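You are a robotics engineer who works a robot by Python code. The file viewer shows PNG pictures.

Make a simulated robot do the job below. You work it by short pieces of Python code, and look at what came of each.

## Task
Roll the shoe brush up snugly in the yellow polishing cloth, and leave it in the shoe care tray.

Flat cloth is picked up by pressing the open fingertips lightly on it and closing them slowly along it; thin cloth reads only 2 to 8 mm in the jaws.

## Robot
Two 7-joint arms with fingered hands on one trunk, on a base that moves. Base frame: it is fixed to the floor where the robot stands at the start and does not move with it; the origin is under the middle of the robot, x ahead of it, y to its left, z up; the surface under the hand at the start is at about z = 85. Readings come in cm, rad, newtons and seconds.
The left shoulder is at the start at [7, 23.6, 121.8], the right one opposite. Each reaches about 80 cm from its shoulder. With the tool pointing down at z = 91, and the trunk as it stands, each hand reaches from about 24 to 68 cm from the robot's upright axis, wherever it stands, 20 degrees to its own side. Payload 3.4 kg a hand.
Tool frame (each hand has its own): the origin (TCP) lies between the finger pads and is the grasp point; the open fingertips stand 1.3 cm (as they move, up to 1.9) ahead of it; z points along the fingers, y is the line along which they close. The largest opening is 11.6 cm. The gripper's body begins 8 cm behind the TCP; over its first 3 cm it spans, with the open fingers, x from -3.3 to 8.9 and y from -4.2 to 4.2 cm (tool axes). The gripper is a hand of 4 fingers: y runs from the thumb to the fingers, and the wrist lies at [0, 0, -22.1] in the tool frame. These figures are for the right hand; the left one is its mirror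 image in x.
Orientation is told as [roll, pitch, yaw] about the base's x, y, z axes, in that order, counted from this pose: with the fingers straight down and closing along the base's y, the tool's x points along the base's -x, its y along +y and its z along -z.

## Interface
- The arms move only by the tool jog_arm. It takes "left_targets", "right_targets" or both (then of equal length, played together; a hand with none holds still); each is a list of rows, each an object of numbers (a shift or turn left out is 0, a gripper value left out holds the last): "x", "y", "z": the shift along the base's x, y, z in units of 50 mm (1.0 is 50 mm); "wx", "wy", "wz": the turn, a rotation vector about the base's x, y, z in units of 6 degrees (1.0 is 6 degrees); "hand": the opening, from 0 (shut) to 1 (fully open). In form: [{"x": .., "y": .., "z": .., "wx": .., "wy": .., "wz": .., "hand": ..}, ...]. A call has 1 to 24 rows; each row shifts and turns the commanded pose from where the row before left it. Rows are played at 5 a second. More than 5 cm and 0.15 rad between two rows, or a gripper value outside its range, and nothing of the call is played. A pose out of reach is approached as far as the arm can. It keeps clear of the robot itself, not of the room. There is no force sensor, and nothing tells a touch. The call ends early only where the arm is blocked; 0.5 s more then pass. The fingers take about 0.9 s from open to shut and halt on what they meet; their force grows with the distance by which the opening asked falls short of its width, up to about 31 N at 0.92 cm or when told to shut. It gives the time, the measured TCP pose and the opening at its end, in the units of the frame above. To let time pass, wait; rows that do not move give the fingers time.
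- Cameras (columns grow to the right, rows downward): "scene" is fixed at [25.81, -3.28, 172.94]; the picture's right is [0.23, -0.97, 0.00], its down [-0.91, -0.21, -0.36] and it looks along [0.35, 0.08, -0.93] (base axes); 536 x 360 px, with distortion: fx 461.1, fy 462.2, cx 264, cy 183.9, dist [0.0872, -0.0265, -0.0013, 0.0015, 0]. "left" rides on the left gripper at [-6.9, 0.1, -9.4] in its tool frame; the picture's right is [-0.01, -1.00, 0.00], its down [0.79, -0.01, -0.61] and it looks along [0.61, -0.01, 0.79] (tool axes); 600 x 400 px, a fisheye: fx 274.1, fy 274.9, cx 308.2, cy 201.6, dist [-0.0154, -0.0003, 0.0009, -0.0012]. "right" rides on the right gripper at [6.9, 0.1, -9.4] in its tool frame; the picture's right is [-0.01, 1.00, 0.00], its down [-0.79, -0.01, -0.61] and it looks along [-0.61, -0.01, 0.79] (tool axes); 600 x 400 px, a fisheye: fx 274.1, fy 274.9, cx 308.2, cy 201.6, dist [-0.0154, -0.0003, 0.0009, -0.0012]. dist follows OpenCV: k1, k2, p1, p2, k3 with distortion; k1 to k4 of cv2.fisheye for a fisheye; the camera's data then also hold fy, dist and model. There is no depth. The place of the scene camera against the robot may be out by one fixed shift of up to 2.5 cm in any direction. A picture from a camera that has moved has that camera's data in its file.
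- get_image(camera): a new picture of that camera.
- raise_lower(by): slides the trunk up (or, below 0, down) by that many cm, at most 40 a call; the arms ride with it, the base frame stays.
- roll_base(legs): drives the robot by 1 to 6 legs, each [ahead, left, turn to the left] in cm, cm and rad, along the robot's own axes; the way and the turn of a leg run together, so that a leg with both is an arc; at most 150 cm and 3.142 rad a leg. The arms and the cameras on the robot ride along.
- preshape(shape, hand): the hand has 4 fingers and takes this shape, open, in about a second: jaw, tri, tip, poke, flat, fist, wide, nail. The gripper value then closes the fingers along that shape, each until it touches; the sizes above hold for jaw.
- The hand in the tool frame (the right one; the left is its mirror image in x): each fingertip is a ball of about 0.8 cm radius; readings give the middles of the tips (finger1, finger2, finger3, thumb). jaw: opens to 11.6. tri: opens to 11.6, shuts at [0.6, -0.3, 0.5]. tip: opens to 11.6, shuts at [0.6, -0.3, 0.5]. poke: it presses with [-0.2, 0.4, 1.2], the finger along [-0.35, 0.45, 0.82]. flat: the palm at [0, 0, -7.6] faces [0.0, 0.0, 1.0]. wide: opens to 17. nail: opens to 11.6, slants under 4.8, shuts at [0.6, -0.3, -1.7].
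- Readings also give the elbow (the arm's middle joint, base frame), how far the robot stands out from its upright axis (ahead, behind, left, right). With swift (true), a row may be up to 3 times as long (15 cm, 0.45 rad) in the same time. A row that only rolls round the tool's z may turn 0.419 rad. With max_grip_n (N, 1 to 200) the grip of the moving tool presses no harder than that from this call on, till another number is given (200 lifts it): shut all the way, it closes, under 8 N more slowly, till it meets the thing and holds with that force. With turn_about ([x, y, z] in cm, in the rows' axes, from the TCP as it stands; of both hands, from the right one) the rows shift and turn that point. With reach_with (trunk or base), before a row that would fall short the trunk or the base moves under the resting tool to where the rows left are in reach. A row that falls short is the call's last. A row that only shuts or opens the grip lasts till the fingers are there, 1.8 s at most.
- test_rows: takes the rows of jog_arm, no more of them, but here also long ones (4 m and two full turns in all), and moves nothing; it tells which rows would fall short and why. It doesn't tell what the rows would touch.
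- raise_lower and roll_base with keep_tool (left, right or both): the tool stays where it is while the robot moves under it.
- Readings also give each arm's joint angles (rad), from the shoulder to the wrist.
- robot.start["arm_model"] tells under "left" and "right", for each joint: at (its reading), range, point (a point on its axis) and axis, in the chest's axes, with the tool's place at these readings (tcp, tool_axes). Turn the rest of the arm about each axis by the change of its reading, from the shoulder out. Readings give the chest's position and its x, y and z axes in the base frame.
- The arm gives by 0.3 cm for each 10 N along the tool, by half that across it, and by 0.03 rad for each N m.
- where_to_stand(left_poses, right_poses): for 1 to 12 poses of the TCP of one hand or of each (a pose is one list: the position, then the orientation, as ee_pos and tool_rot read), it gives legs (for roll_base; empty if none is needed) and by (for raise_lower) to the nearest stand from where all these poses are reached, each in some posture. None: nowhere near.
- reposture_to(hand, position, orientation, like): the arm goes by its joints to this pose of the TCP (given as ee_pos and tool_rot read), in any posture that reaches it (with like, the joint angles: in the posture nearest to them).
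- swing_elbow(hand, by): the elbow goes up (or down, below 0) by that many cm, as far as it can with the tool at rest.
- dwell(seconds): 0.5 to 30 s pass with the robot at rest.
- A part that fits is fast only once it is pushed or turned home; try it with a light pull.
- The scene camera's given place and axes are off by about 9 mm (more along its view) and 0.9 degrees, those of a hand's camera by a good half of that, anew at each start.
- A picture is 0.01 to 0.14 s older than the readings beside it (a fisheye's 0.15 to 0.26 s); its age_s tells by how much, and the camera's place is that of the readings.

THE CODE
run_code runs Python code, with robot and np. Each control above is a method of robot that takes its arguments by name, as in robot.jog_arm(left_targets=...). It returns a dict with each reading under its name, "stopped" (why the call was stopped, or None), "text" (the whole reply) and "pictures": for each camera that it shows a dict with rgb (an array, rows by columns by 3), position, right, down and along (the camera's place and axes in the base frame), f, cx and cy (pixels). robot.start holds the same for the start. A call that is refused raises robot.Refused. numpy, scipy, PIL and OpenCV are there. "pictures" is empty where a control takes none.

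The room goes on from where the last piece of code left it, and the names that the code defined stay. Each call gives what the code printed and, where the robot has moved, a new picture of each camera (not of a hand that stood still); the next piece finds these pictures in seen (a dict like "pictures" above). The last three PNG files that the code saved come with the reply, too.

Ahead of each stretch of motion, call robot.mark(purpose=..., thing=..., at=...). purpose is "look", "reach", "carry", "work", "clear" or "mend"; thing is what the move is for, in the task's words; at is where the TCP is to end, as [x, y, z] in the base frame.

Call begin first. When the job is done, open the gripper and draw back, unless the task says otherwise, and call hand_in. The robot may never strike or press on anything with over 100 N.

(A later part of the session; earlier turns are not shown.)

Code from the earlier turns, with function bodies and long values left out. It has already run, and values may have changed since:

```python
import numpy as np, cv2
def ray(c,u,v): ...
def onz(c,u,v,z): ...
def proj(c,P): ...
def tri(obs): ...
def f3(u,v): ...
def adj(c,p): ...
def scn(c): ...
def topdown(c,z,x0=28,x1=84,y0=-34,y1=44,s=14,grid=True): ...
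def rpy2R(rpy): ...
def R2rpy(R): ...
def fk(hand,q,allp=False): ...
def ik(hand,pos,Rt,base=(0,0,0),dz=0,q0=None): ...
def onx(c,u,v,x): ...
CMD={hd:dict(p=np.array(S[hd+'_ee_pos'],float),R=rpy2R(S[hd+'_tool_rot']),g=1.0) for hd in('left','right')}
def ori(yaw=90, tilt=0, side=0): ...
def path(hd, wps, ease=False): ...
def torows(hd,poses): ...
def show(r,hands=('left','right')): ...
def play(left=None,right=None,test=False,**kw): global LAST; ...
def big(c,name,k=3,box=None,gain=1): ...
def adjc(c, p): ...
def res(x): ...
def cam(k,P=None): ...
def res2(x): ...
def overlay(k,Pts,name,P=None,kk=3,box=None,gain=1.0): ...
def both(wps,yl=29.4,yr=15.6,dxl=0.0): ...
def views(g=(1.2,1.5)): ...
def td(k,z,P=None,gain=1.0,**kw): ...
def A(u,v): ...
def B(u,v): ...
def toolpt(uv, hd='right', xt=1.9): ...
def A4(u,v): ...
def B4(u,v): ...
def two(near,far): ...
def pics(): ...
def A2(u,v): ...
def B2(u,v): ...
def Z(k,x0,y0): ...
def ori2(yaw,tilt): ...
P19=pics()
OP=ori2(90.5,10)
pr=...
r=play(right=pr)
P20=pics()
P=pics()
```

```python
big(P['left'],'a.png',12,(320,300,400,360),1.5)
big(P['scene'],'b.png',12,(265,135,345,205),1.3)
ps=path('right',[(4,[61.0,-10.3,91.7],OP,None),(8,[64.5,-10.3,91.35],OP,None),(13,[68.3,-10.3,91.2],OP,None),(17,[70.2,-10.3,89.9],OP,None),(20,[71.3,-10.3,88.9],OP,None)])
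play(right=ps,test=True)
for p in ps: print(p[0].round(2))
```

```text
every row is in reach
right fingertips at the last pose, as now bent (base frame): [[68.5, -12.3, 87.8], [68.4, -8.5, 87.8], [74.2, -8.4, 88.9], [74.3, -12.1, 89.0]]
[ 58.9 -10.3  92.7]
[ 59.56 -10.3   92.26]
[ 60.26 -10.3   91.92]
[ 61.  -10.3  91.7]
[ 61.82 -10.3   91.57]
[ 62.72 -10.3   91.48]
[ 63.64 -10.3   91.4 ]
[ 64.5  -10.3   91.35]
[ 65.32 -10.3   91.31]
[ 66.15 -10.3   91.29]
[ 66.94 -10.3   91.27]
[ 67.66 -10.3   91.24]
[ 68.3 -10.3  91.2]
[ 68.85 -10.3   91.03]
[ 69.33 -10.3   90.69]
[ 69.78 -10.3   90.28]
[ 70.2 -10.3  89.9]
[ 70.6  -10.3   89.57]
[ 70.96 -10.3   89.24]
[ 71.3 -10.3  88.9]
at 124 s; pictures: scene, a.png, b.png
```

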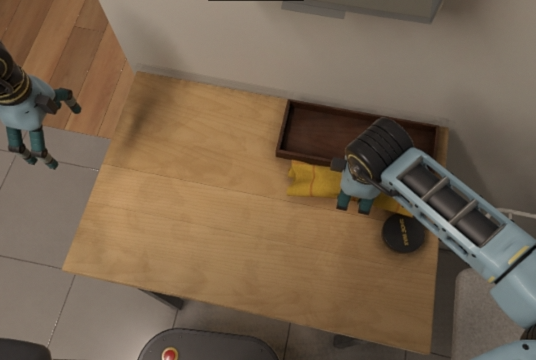

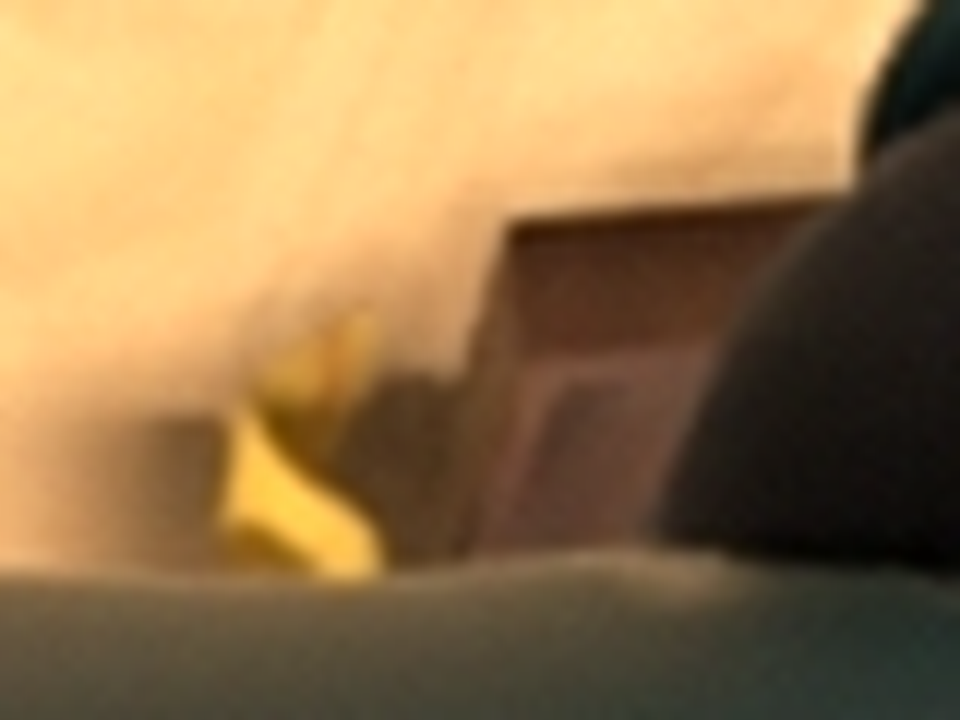

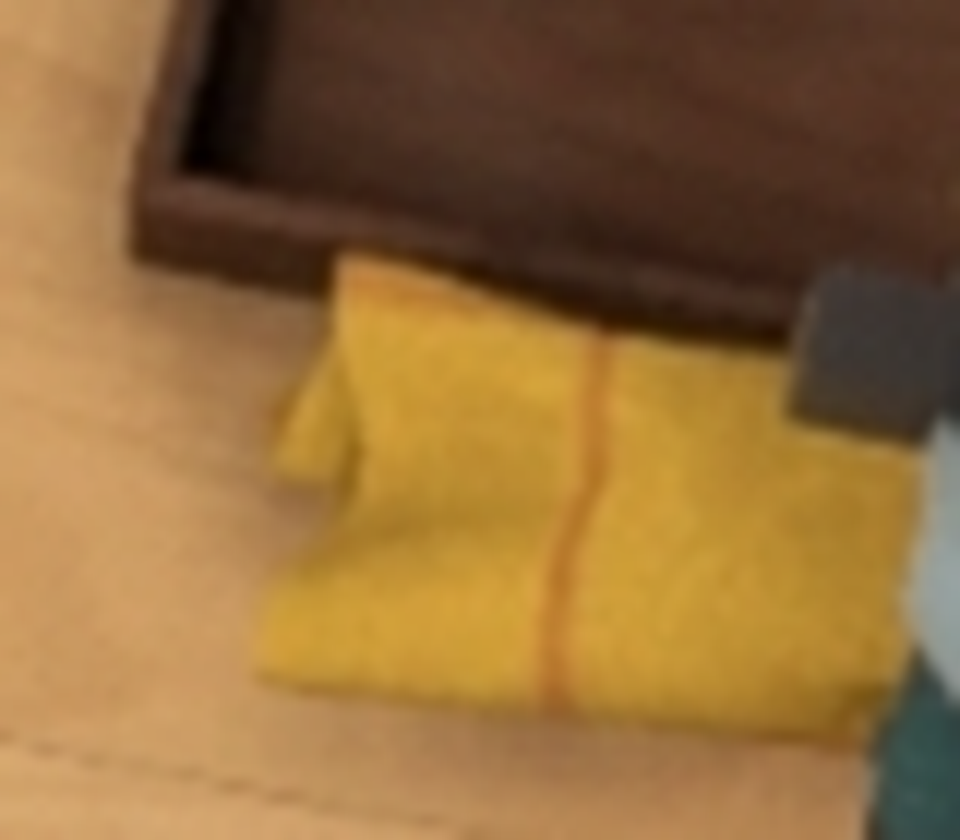

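```python
robot.mark(purpose='carry',thing='shoe brush rolled in the yellow polishing cloth, to the shoe care tray',at=[71.3,-10.3,88.9])
ps=path('right',[(4,[61.0,-10.3,91.8],OP,None),(8,[64.5,-10.3,91.4],OP,None),(13,[68.3,-10.3,91.2],OP,None)])
r=play(right=ps)
show(r,['right'])
P=pics()
big(P['scene'],'a.png',4,(240,40,480,220),1.2)
big(P['right'],'b.png',2,(0,0,600,400),1.2)
big(P['left'],'c.png',12,(320,300,400,360),1.5)
```

```text
t 127.4 stopped None
right pos [68.2, -10.25, 91.05] err [-0.1   0.05 -0.15] rot [-0.174, -0.003, 1.585] gap 4.38 
   tips [[1.91, 3.06, 0.48], [-1.87, 3.15, 0.51], [-1.95, -2.74, 0.41], [1.81, -2.91, 0.42]] q [1.473, 0.939, -1.709, 1.503, -1.731, 1.215, 0.712]
at 129 s; pictures: scene, right, a.png, b.png, c.png
```

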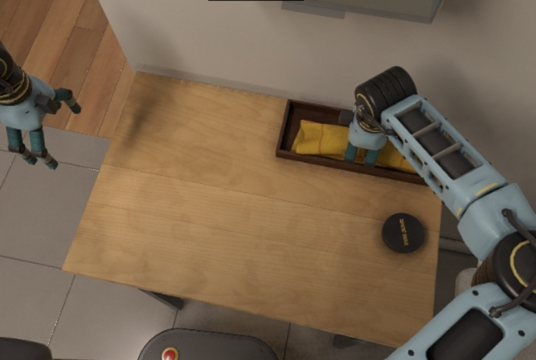

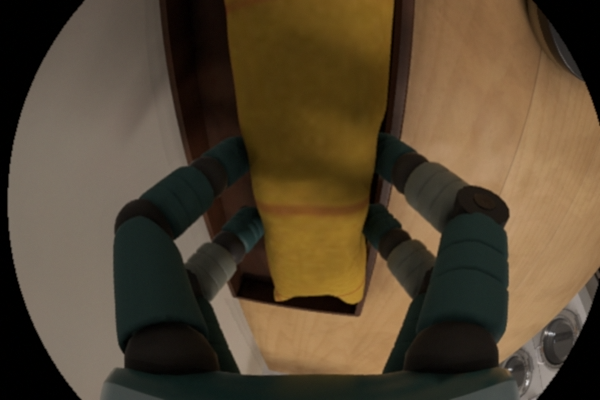

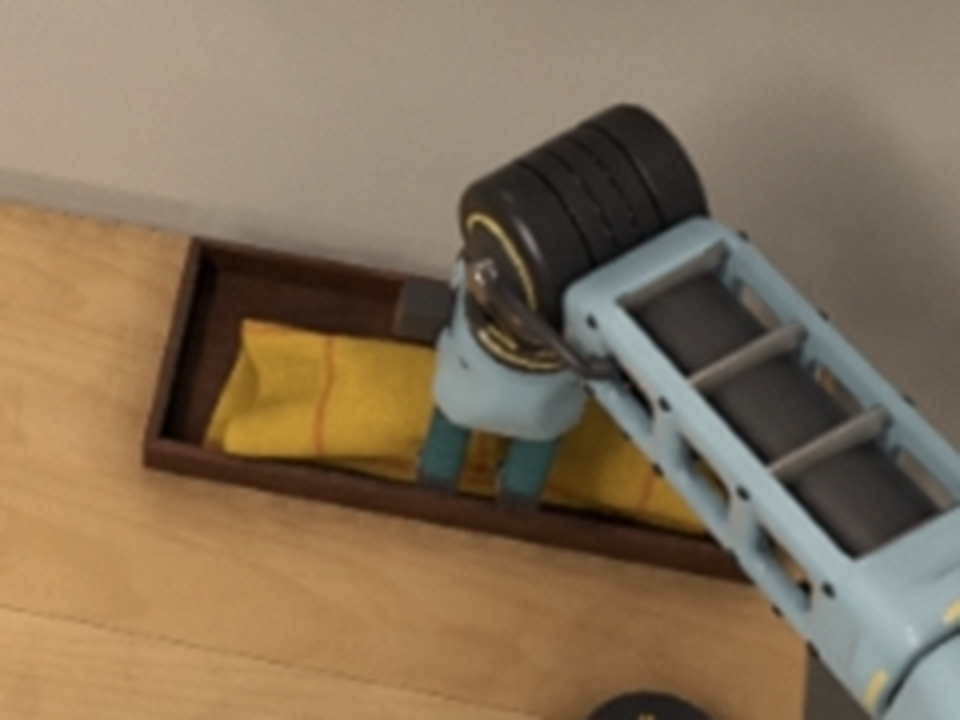

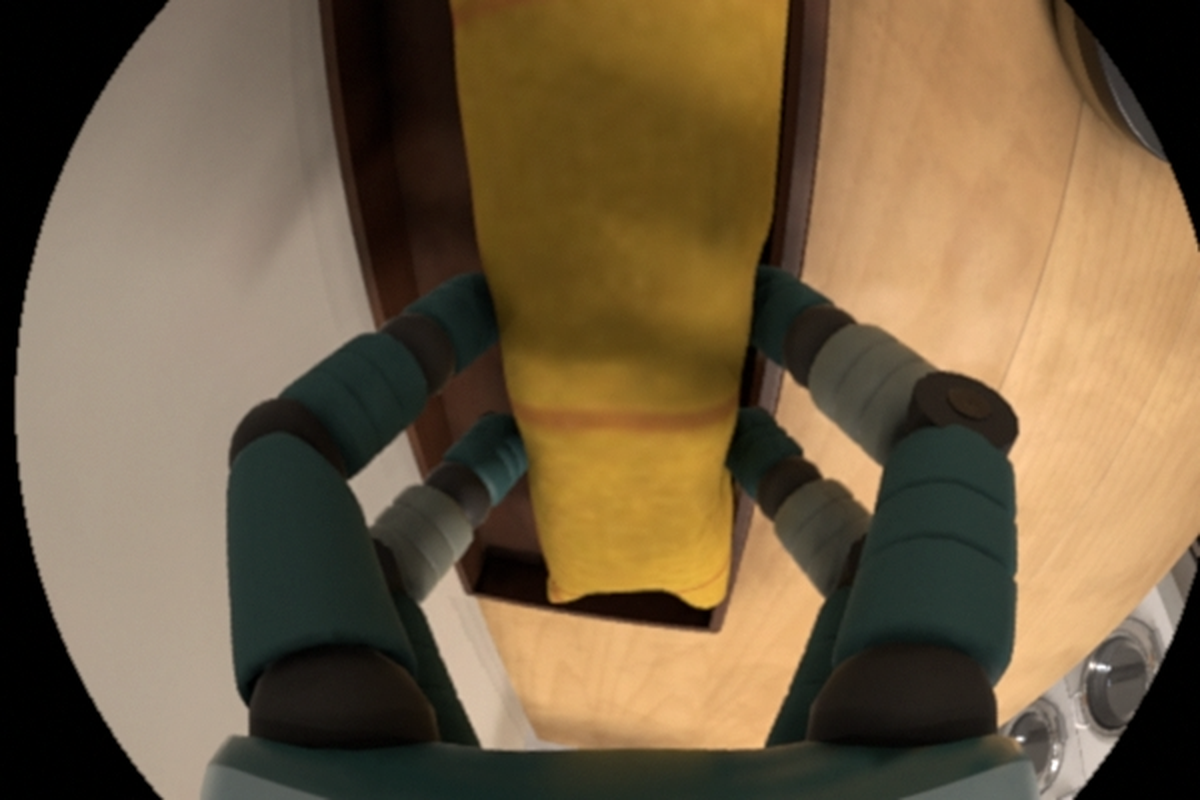

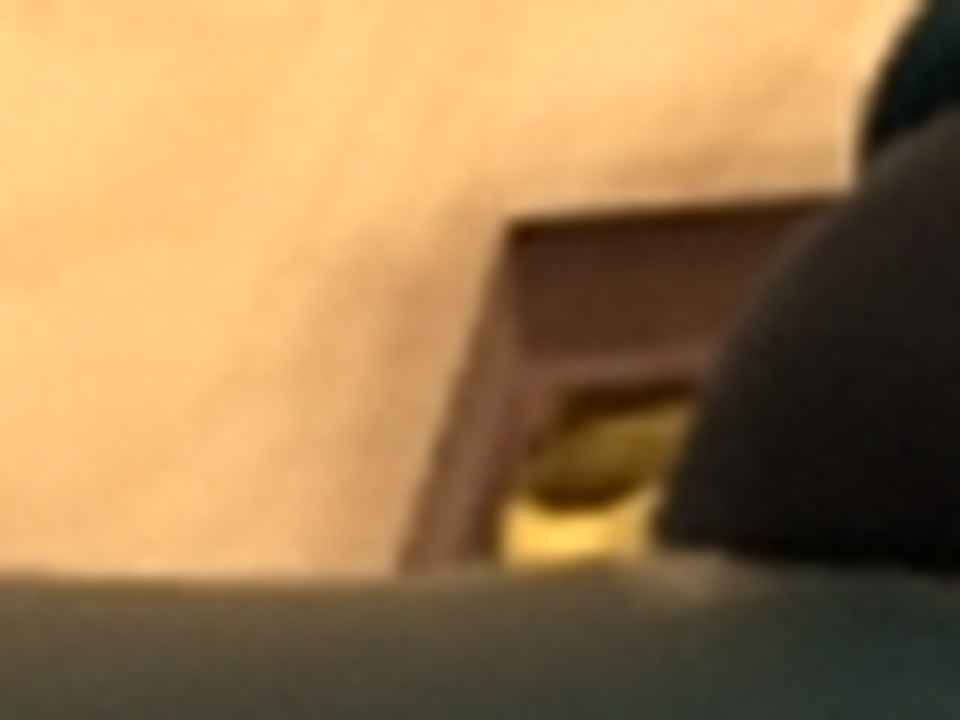

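```python
ps=path('right',[(3,[69.7,-10.3,90.3],OP,None),(6,[70.8,-10.3,89.35],OP,None),(8,[71.2,-10.3,88.9],OP,None)])
r=play(right=ps)
show(r,['right'])
P=pics()
big(P['scene'],'a.png',4,(240,40,480,220),1.2)
big(P['right'],'b.png',2,(0,0,600,400),1.2)
```

```text
t 134.7 stopped None
right pos [71.14, -10.22, 89.01] err [-0.06  0.08  0.11] rot [-0.171, 0.003, 1.581] gap 4.38 
   tips [[1.88, 2.92, 0.46], [-1.87, 3.15, 0.51], [-1.95, -2.74, 0.41], [1.81, -2.91, 0.42]] q [1.426, 0.822, -1.702, 1.293, -1.709, 1.173, 0.623]
at 136 s; pictures: scene, right, a.png, b.png
```

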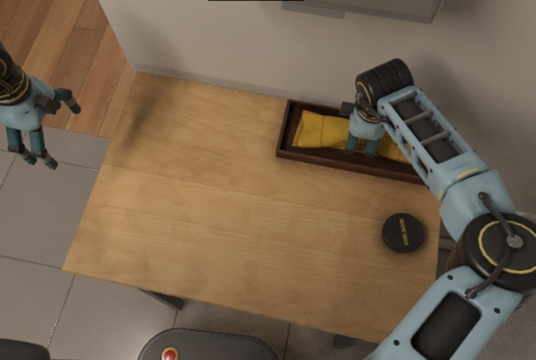

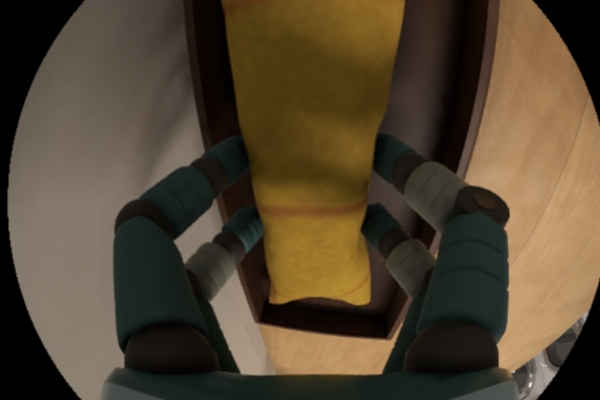

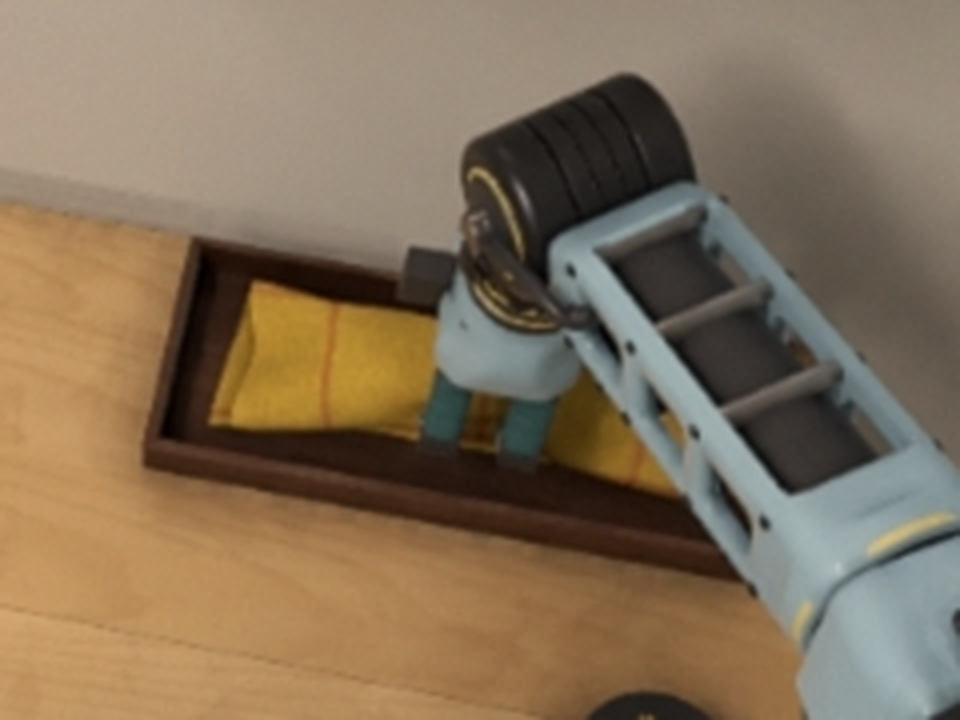

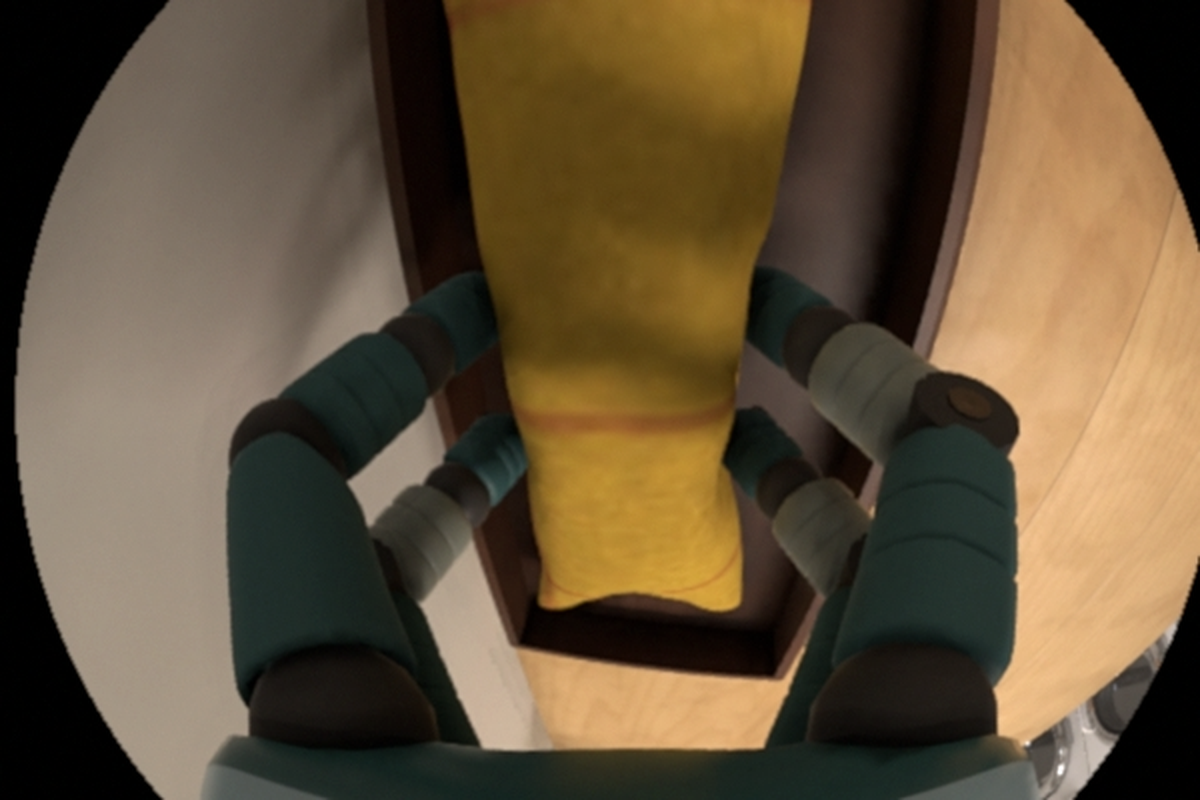

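```python
robot.mark(purpose='clear',thing='shoe brush rolled in the yellow polishing cloth',at=[52,-27,103])
ps=path('right',[(1,[71.2,-10.3,88.9],OP,0.42),(4,[71.1,-10.3,89.0],OP,0.53),(5,[71.1,-10.3,89.05],OP,0.53),(9,[70.6,-10.3,92.6],OP,0.53),(12,[67.0,-11.5,95.5],OP,0.6),(17,[57.0,-20,100.5],OP,0.75),(21,[52,-27,103],OP,0.8)])
play(right=ps,test=True)
r=play(right=ps)
show(r,['right'])
P=pics()
big(P['scene'],'a.png',5,(260,70,460,210),1.2)
big(P['right'],'b.png',2,(0,0,600,400),1.2)
big(P['left'],'c.png',12,(320,300,400,360),1.5)
```

```text
every row is in reach
right fingertips at the last pose, as now bent (base frame): [[49.3, -28.9, 101.9], [49.2, -25.1, 101.9], [54.9, -25.1, 103.0], [55.0, -28.8, 103.1]]
t 143.0 stopped None
right pos [52.13, -26.95, 103.06] err [0.13 0.05 0.06] rot [-0.175, -0.002, 1.583] gap 9.19 
   tips [[1.91, 5.43, 0.43], [-1.91, 5.39, 0.55], [-1.9, -5.36, 0.54], [1.88, -5.43, 0.52]] q [1.627, 1.78, -1.506, 2.066, -1.59, 1.517, 0.393]
at 143 s; pictures: scene, right, a.png, b.png, c.png
```

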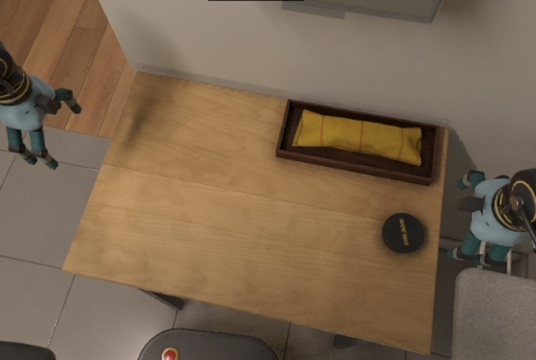

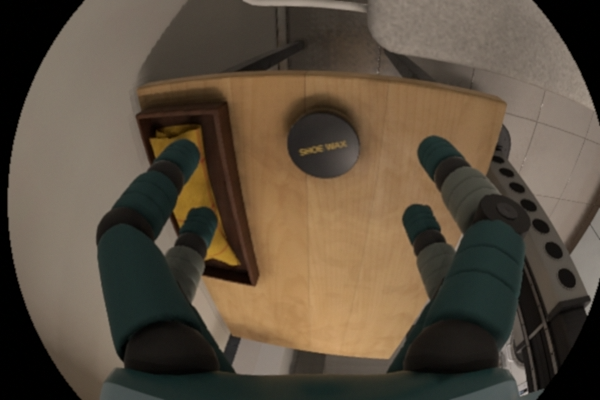

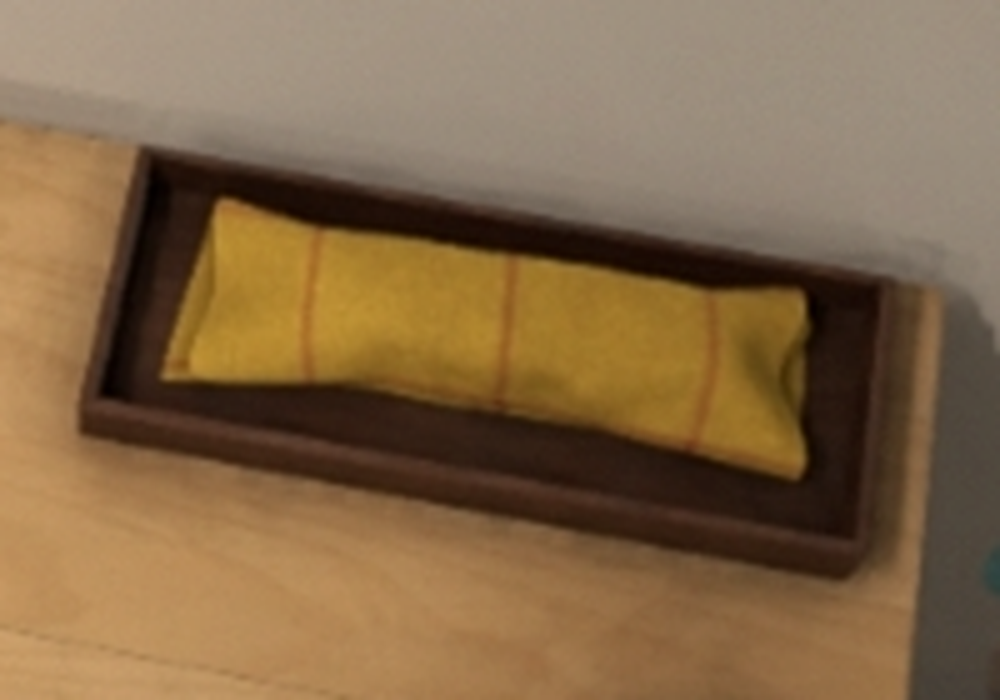

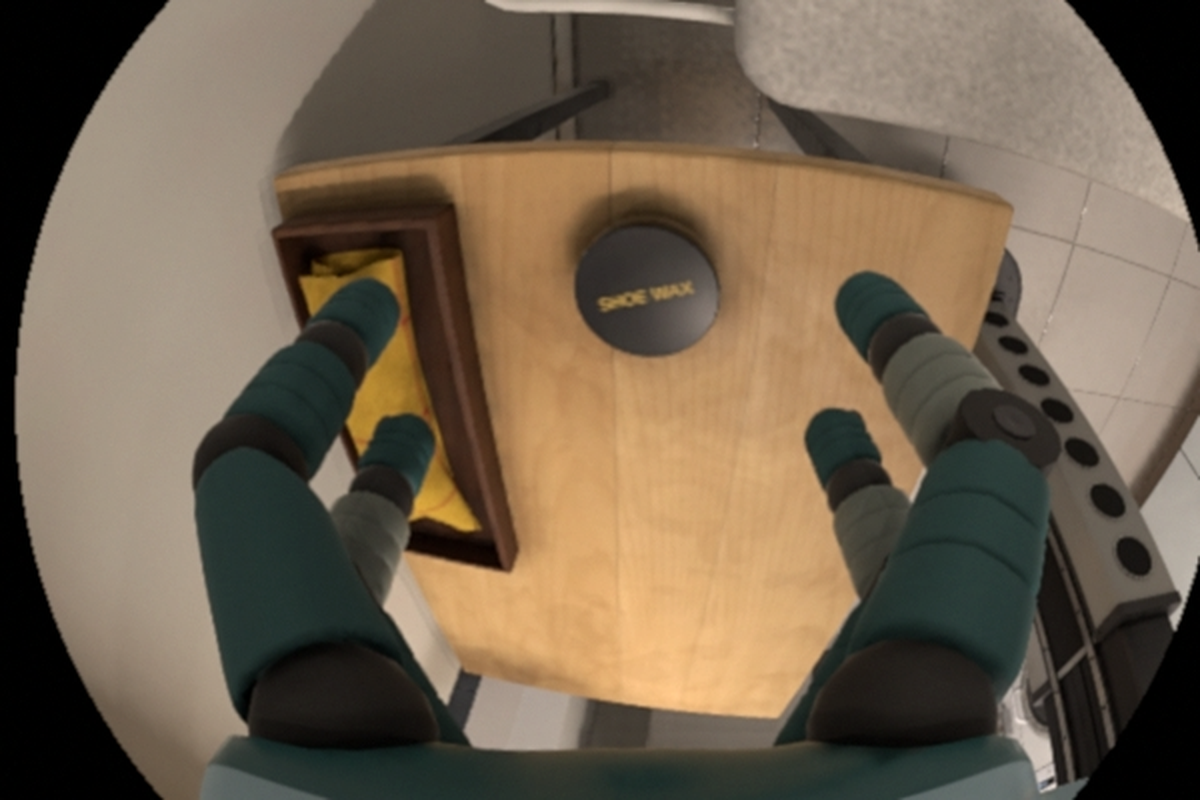

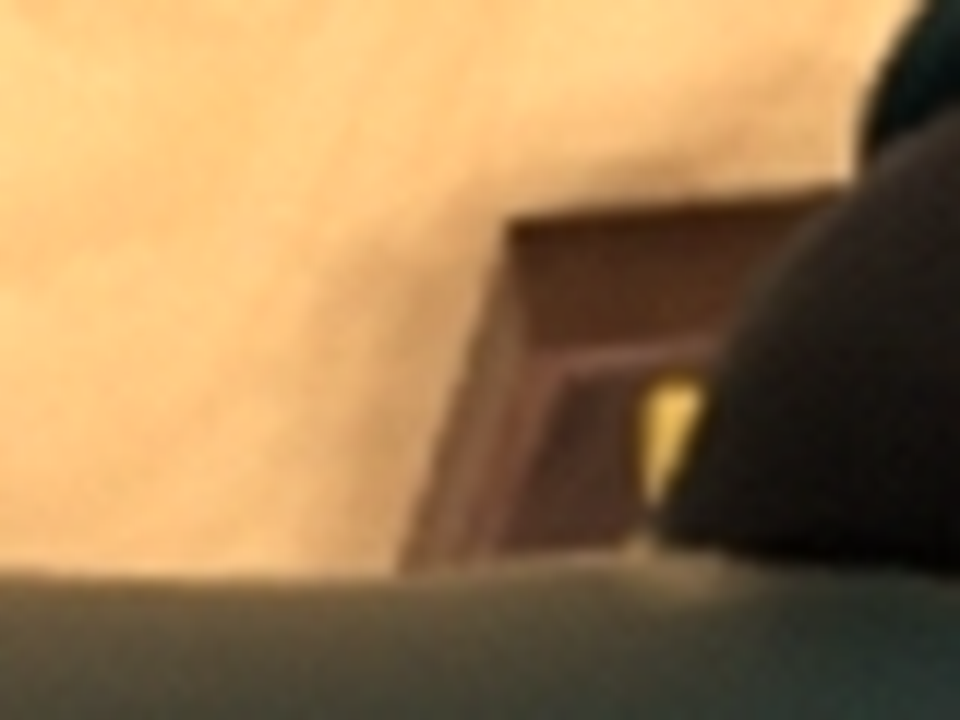

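```python
from PIL import Image
Pa=P
robot.dwell(seconds=3)
P=pics()
a=Pa['scene']['rgb'].astype(float);b=P['scene']['rgb'].astype(float)
def ym(im):
    s=im[90:190,270:450]
    return (s[...,0]>110)&(s[...,2]<0.35*s[...,0])
ma,mb=ym(a),ym(b)
print(ma.sum(),mb.sum(),(ma^mb).sum())
s0=robot.start['pictures']['scene']['rgb']
im=np.concatenate([s0[80:270,250:470],P['scene']['rgb'][80:270,250:470]],1)
Image.fromarray(im.astype(np.uint8)).resize((im.shape[1]*3,im.shape[0]*3),Image.BICUBIC).save('a.png')
t=td('scene',88,P=P,gain=1.3,x0=60,x1=80,y0=-28,y1=8,s=25)
Image.fromarray(np.asarray(t).astype(np.uint8)).save('b.png')
big(P['right'],'c.png',6,(120,90,280,290),1.5)
```

```text
3309 3303 36
at 146 s; pictures: scene, a.png, b.png, c.png
```

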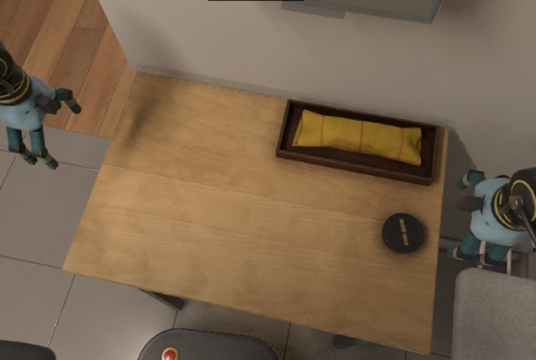

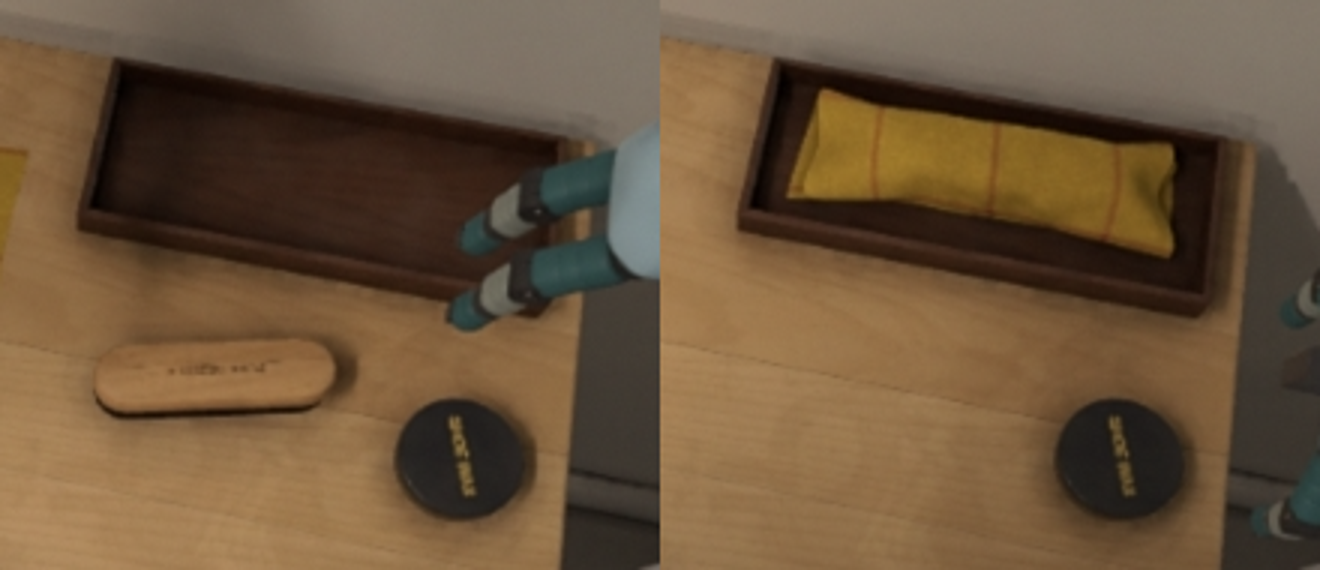

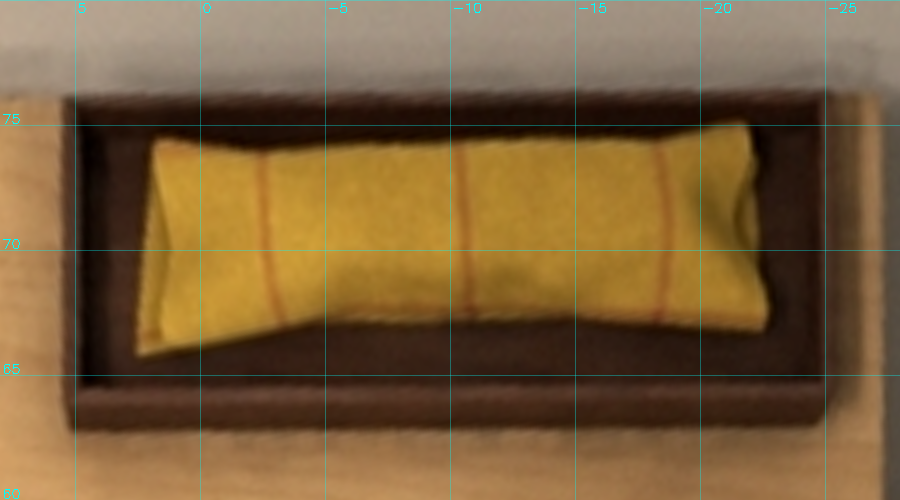

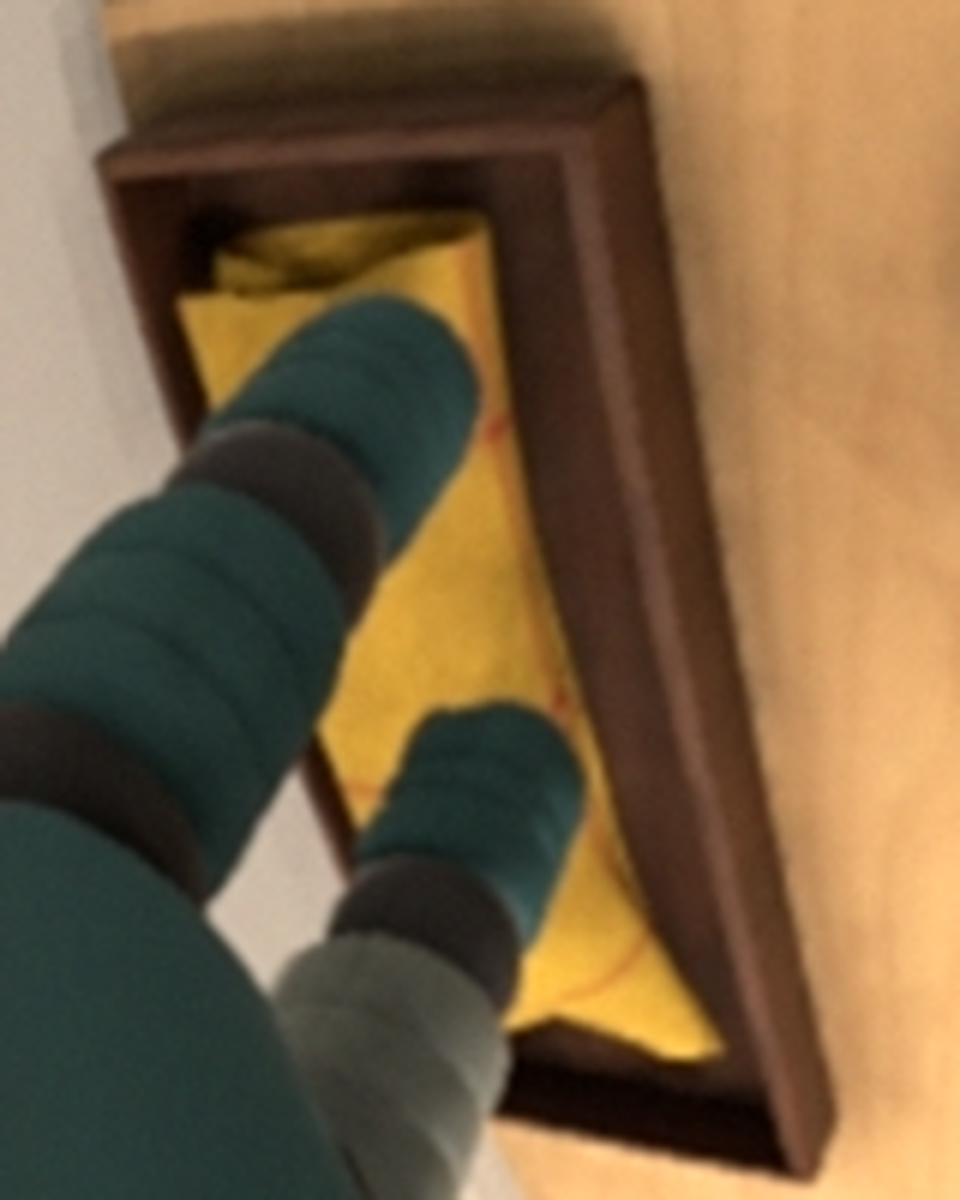

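Request:
hand_in()

```text
Handed in.
```

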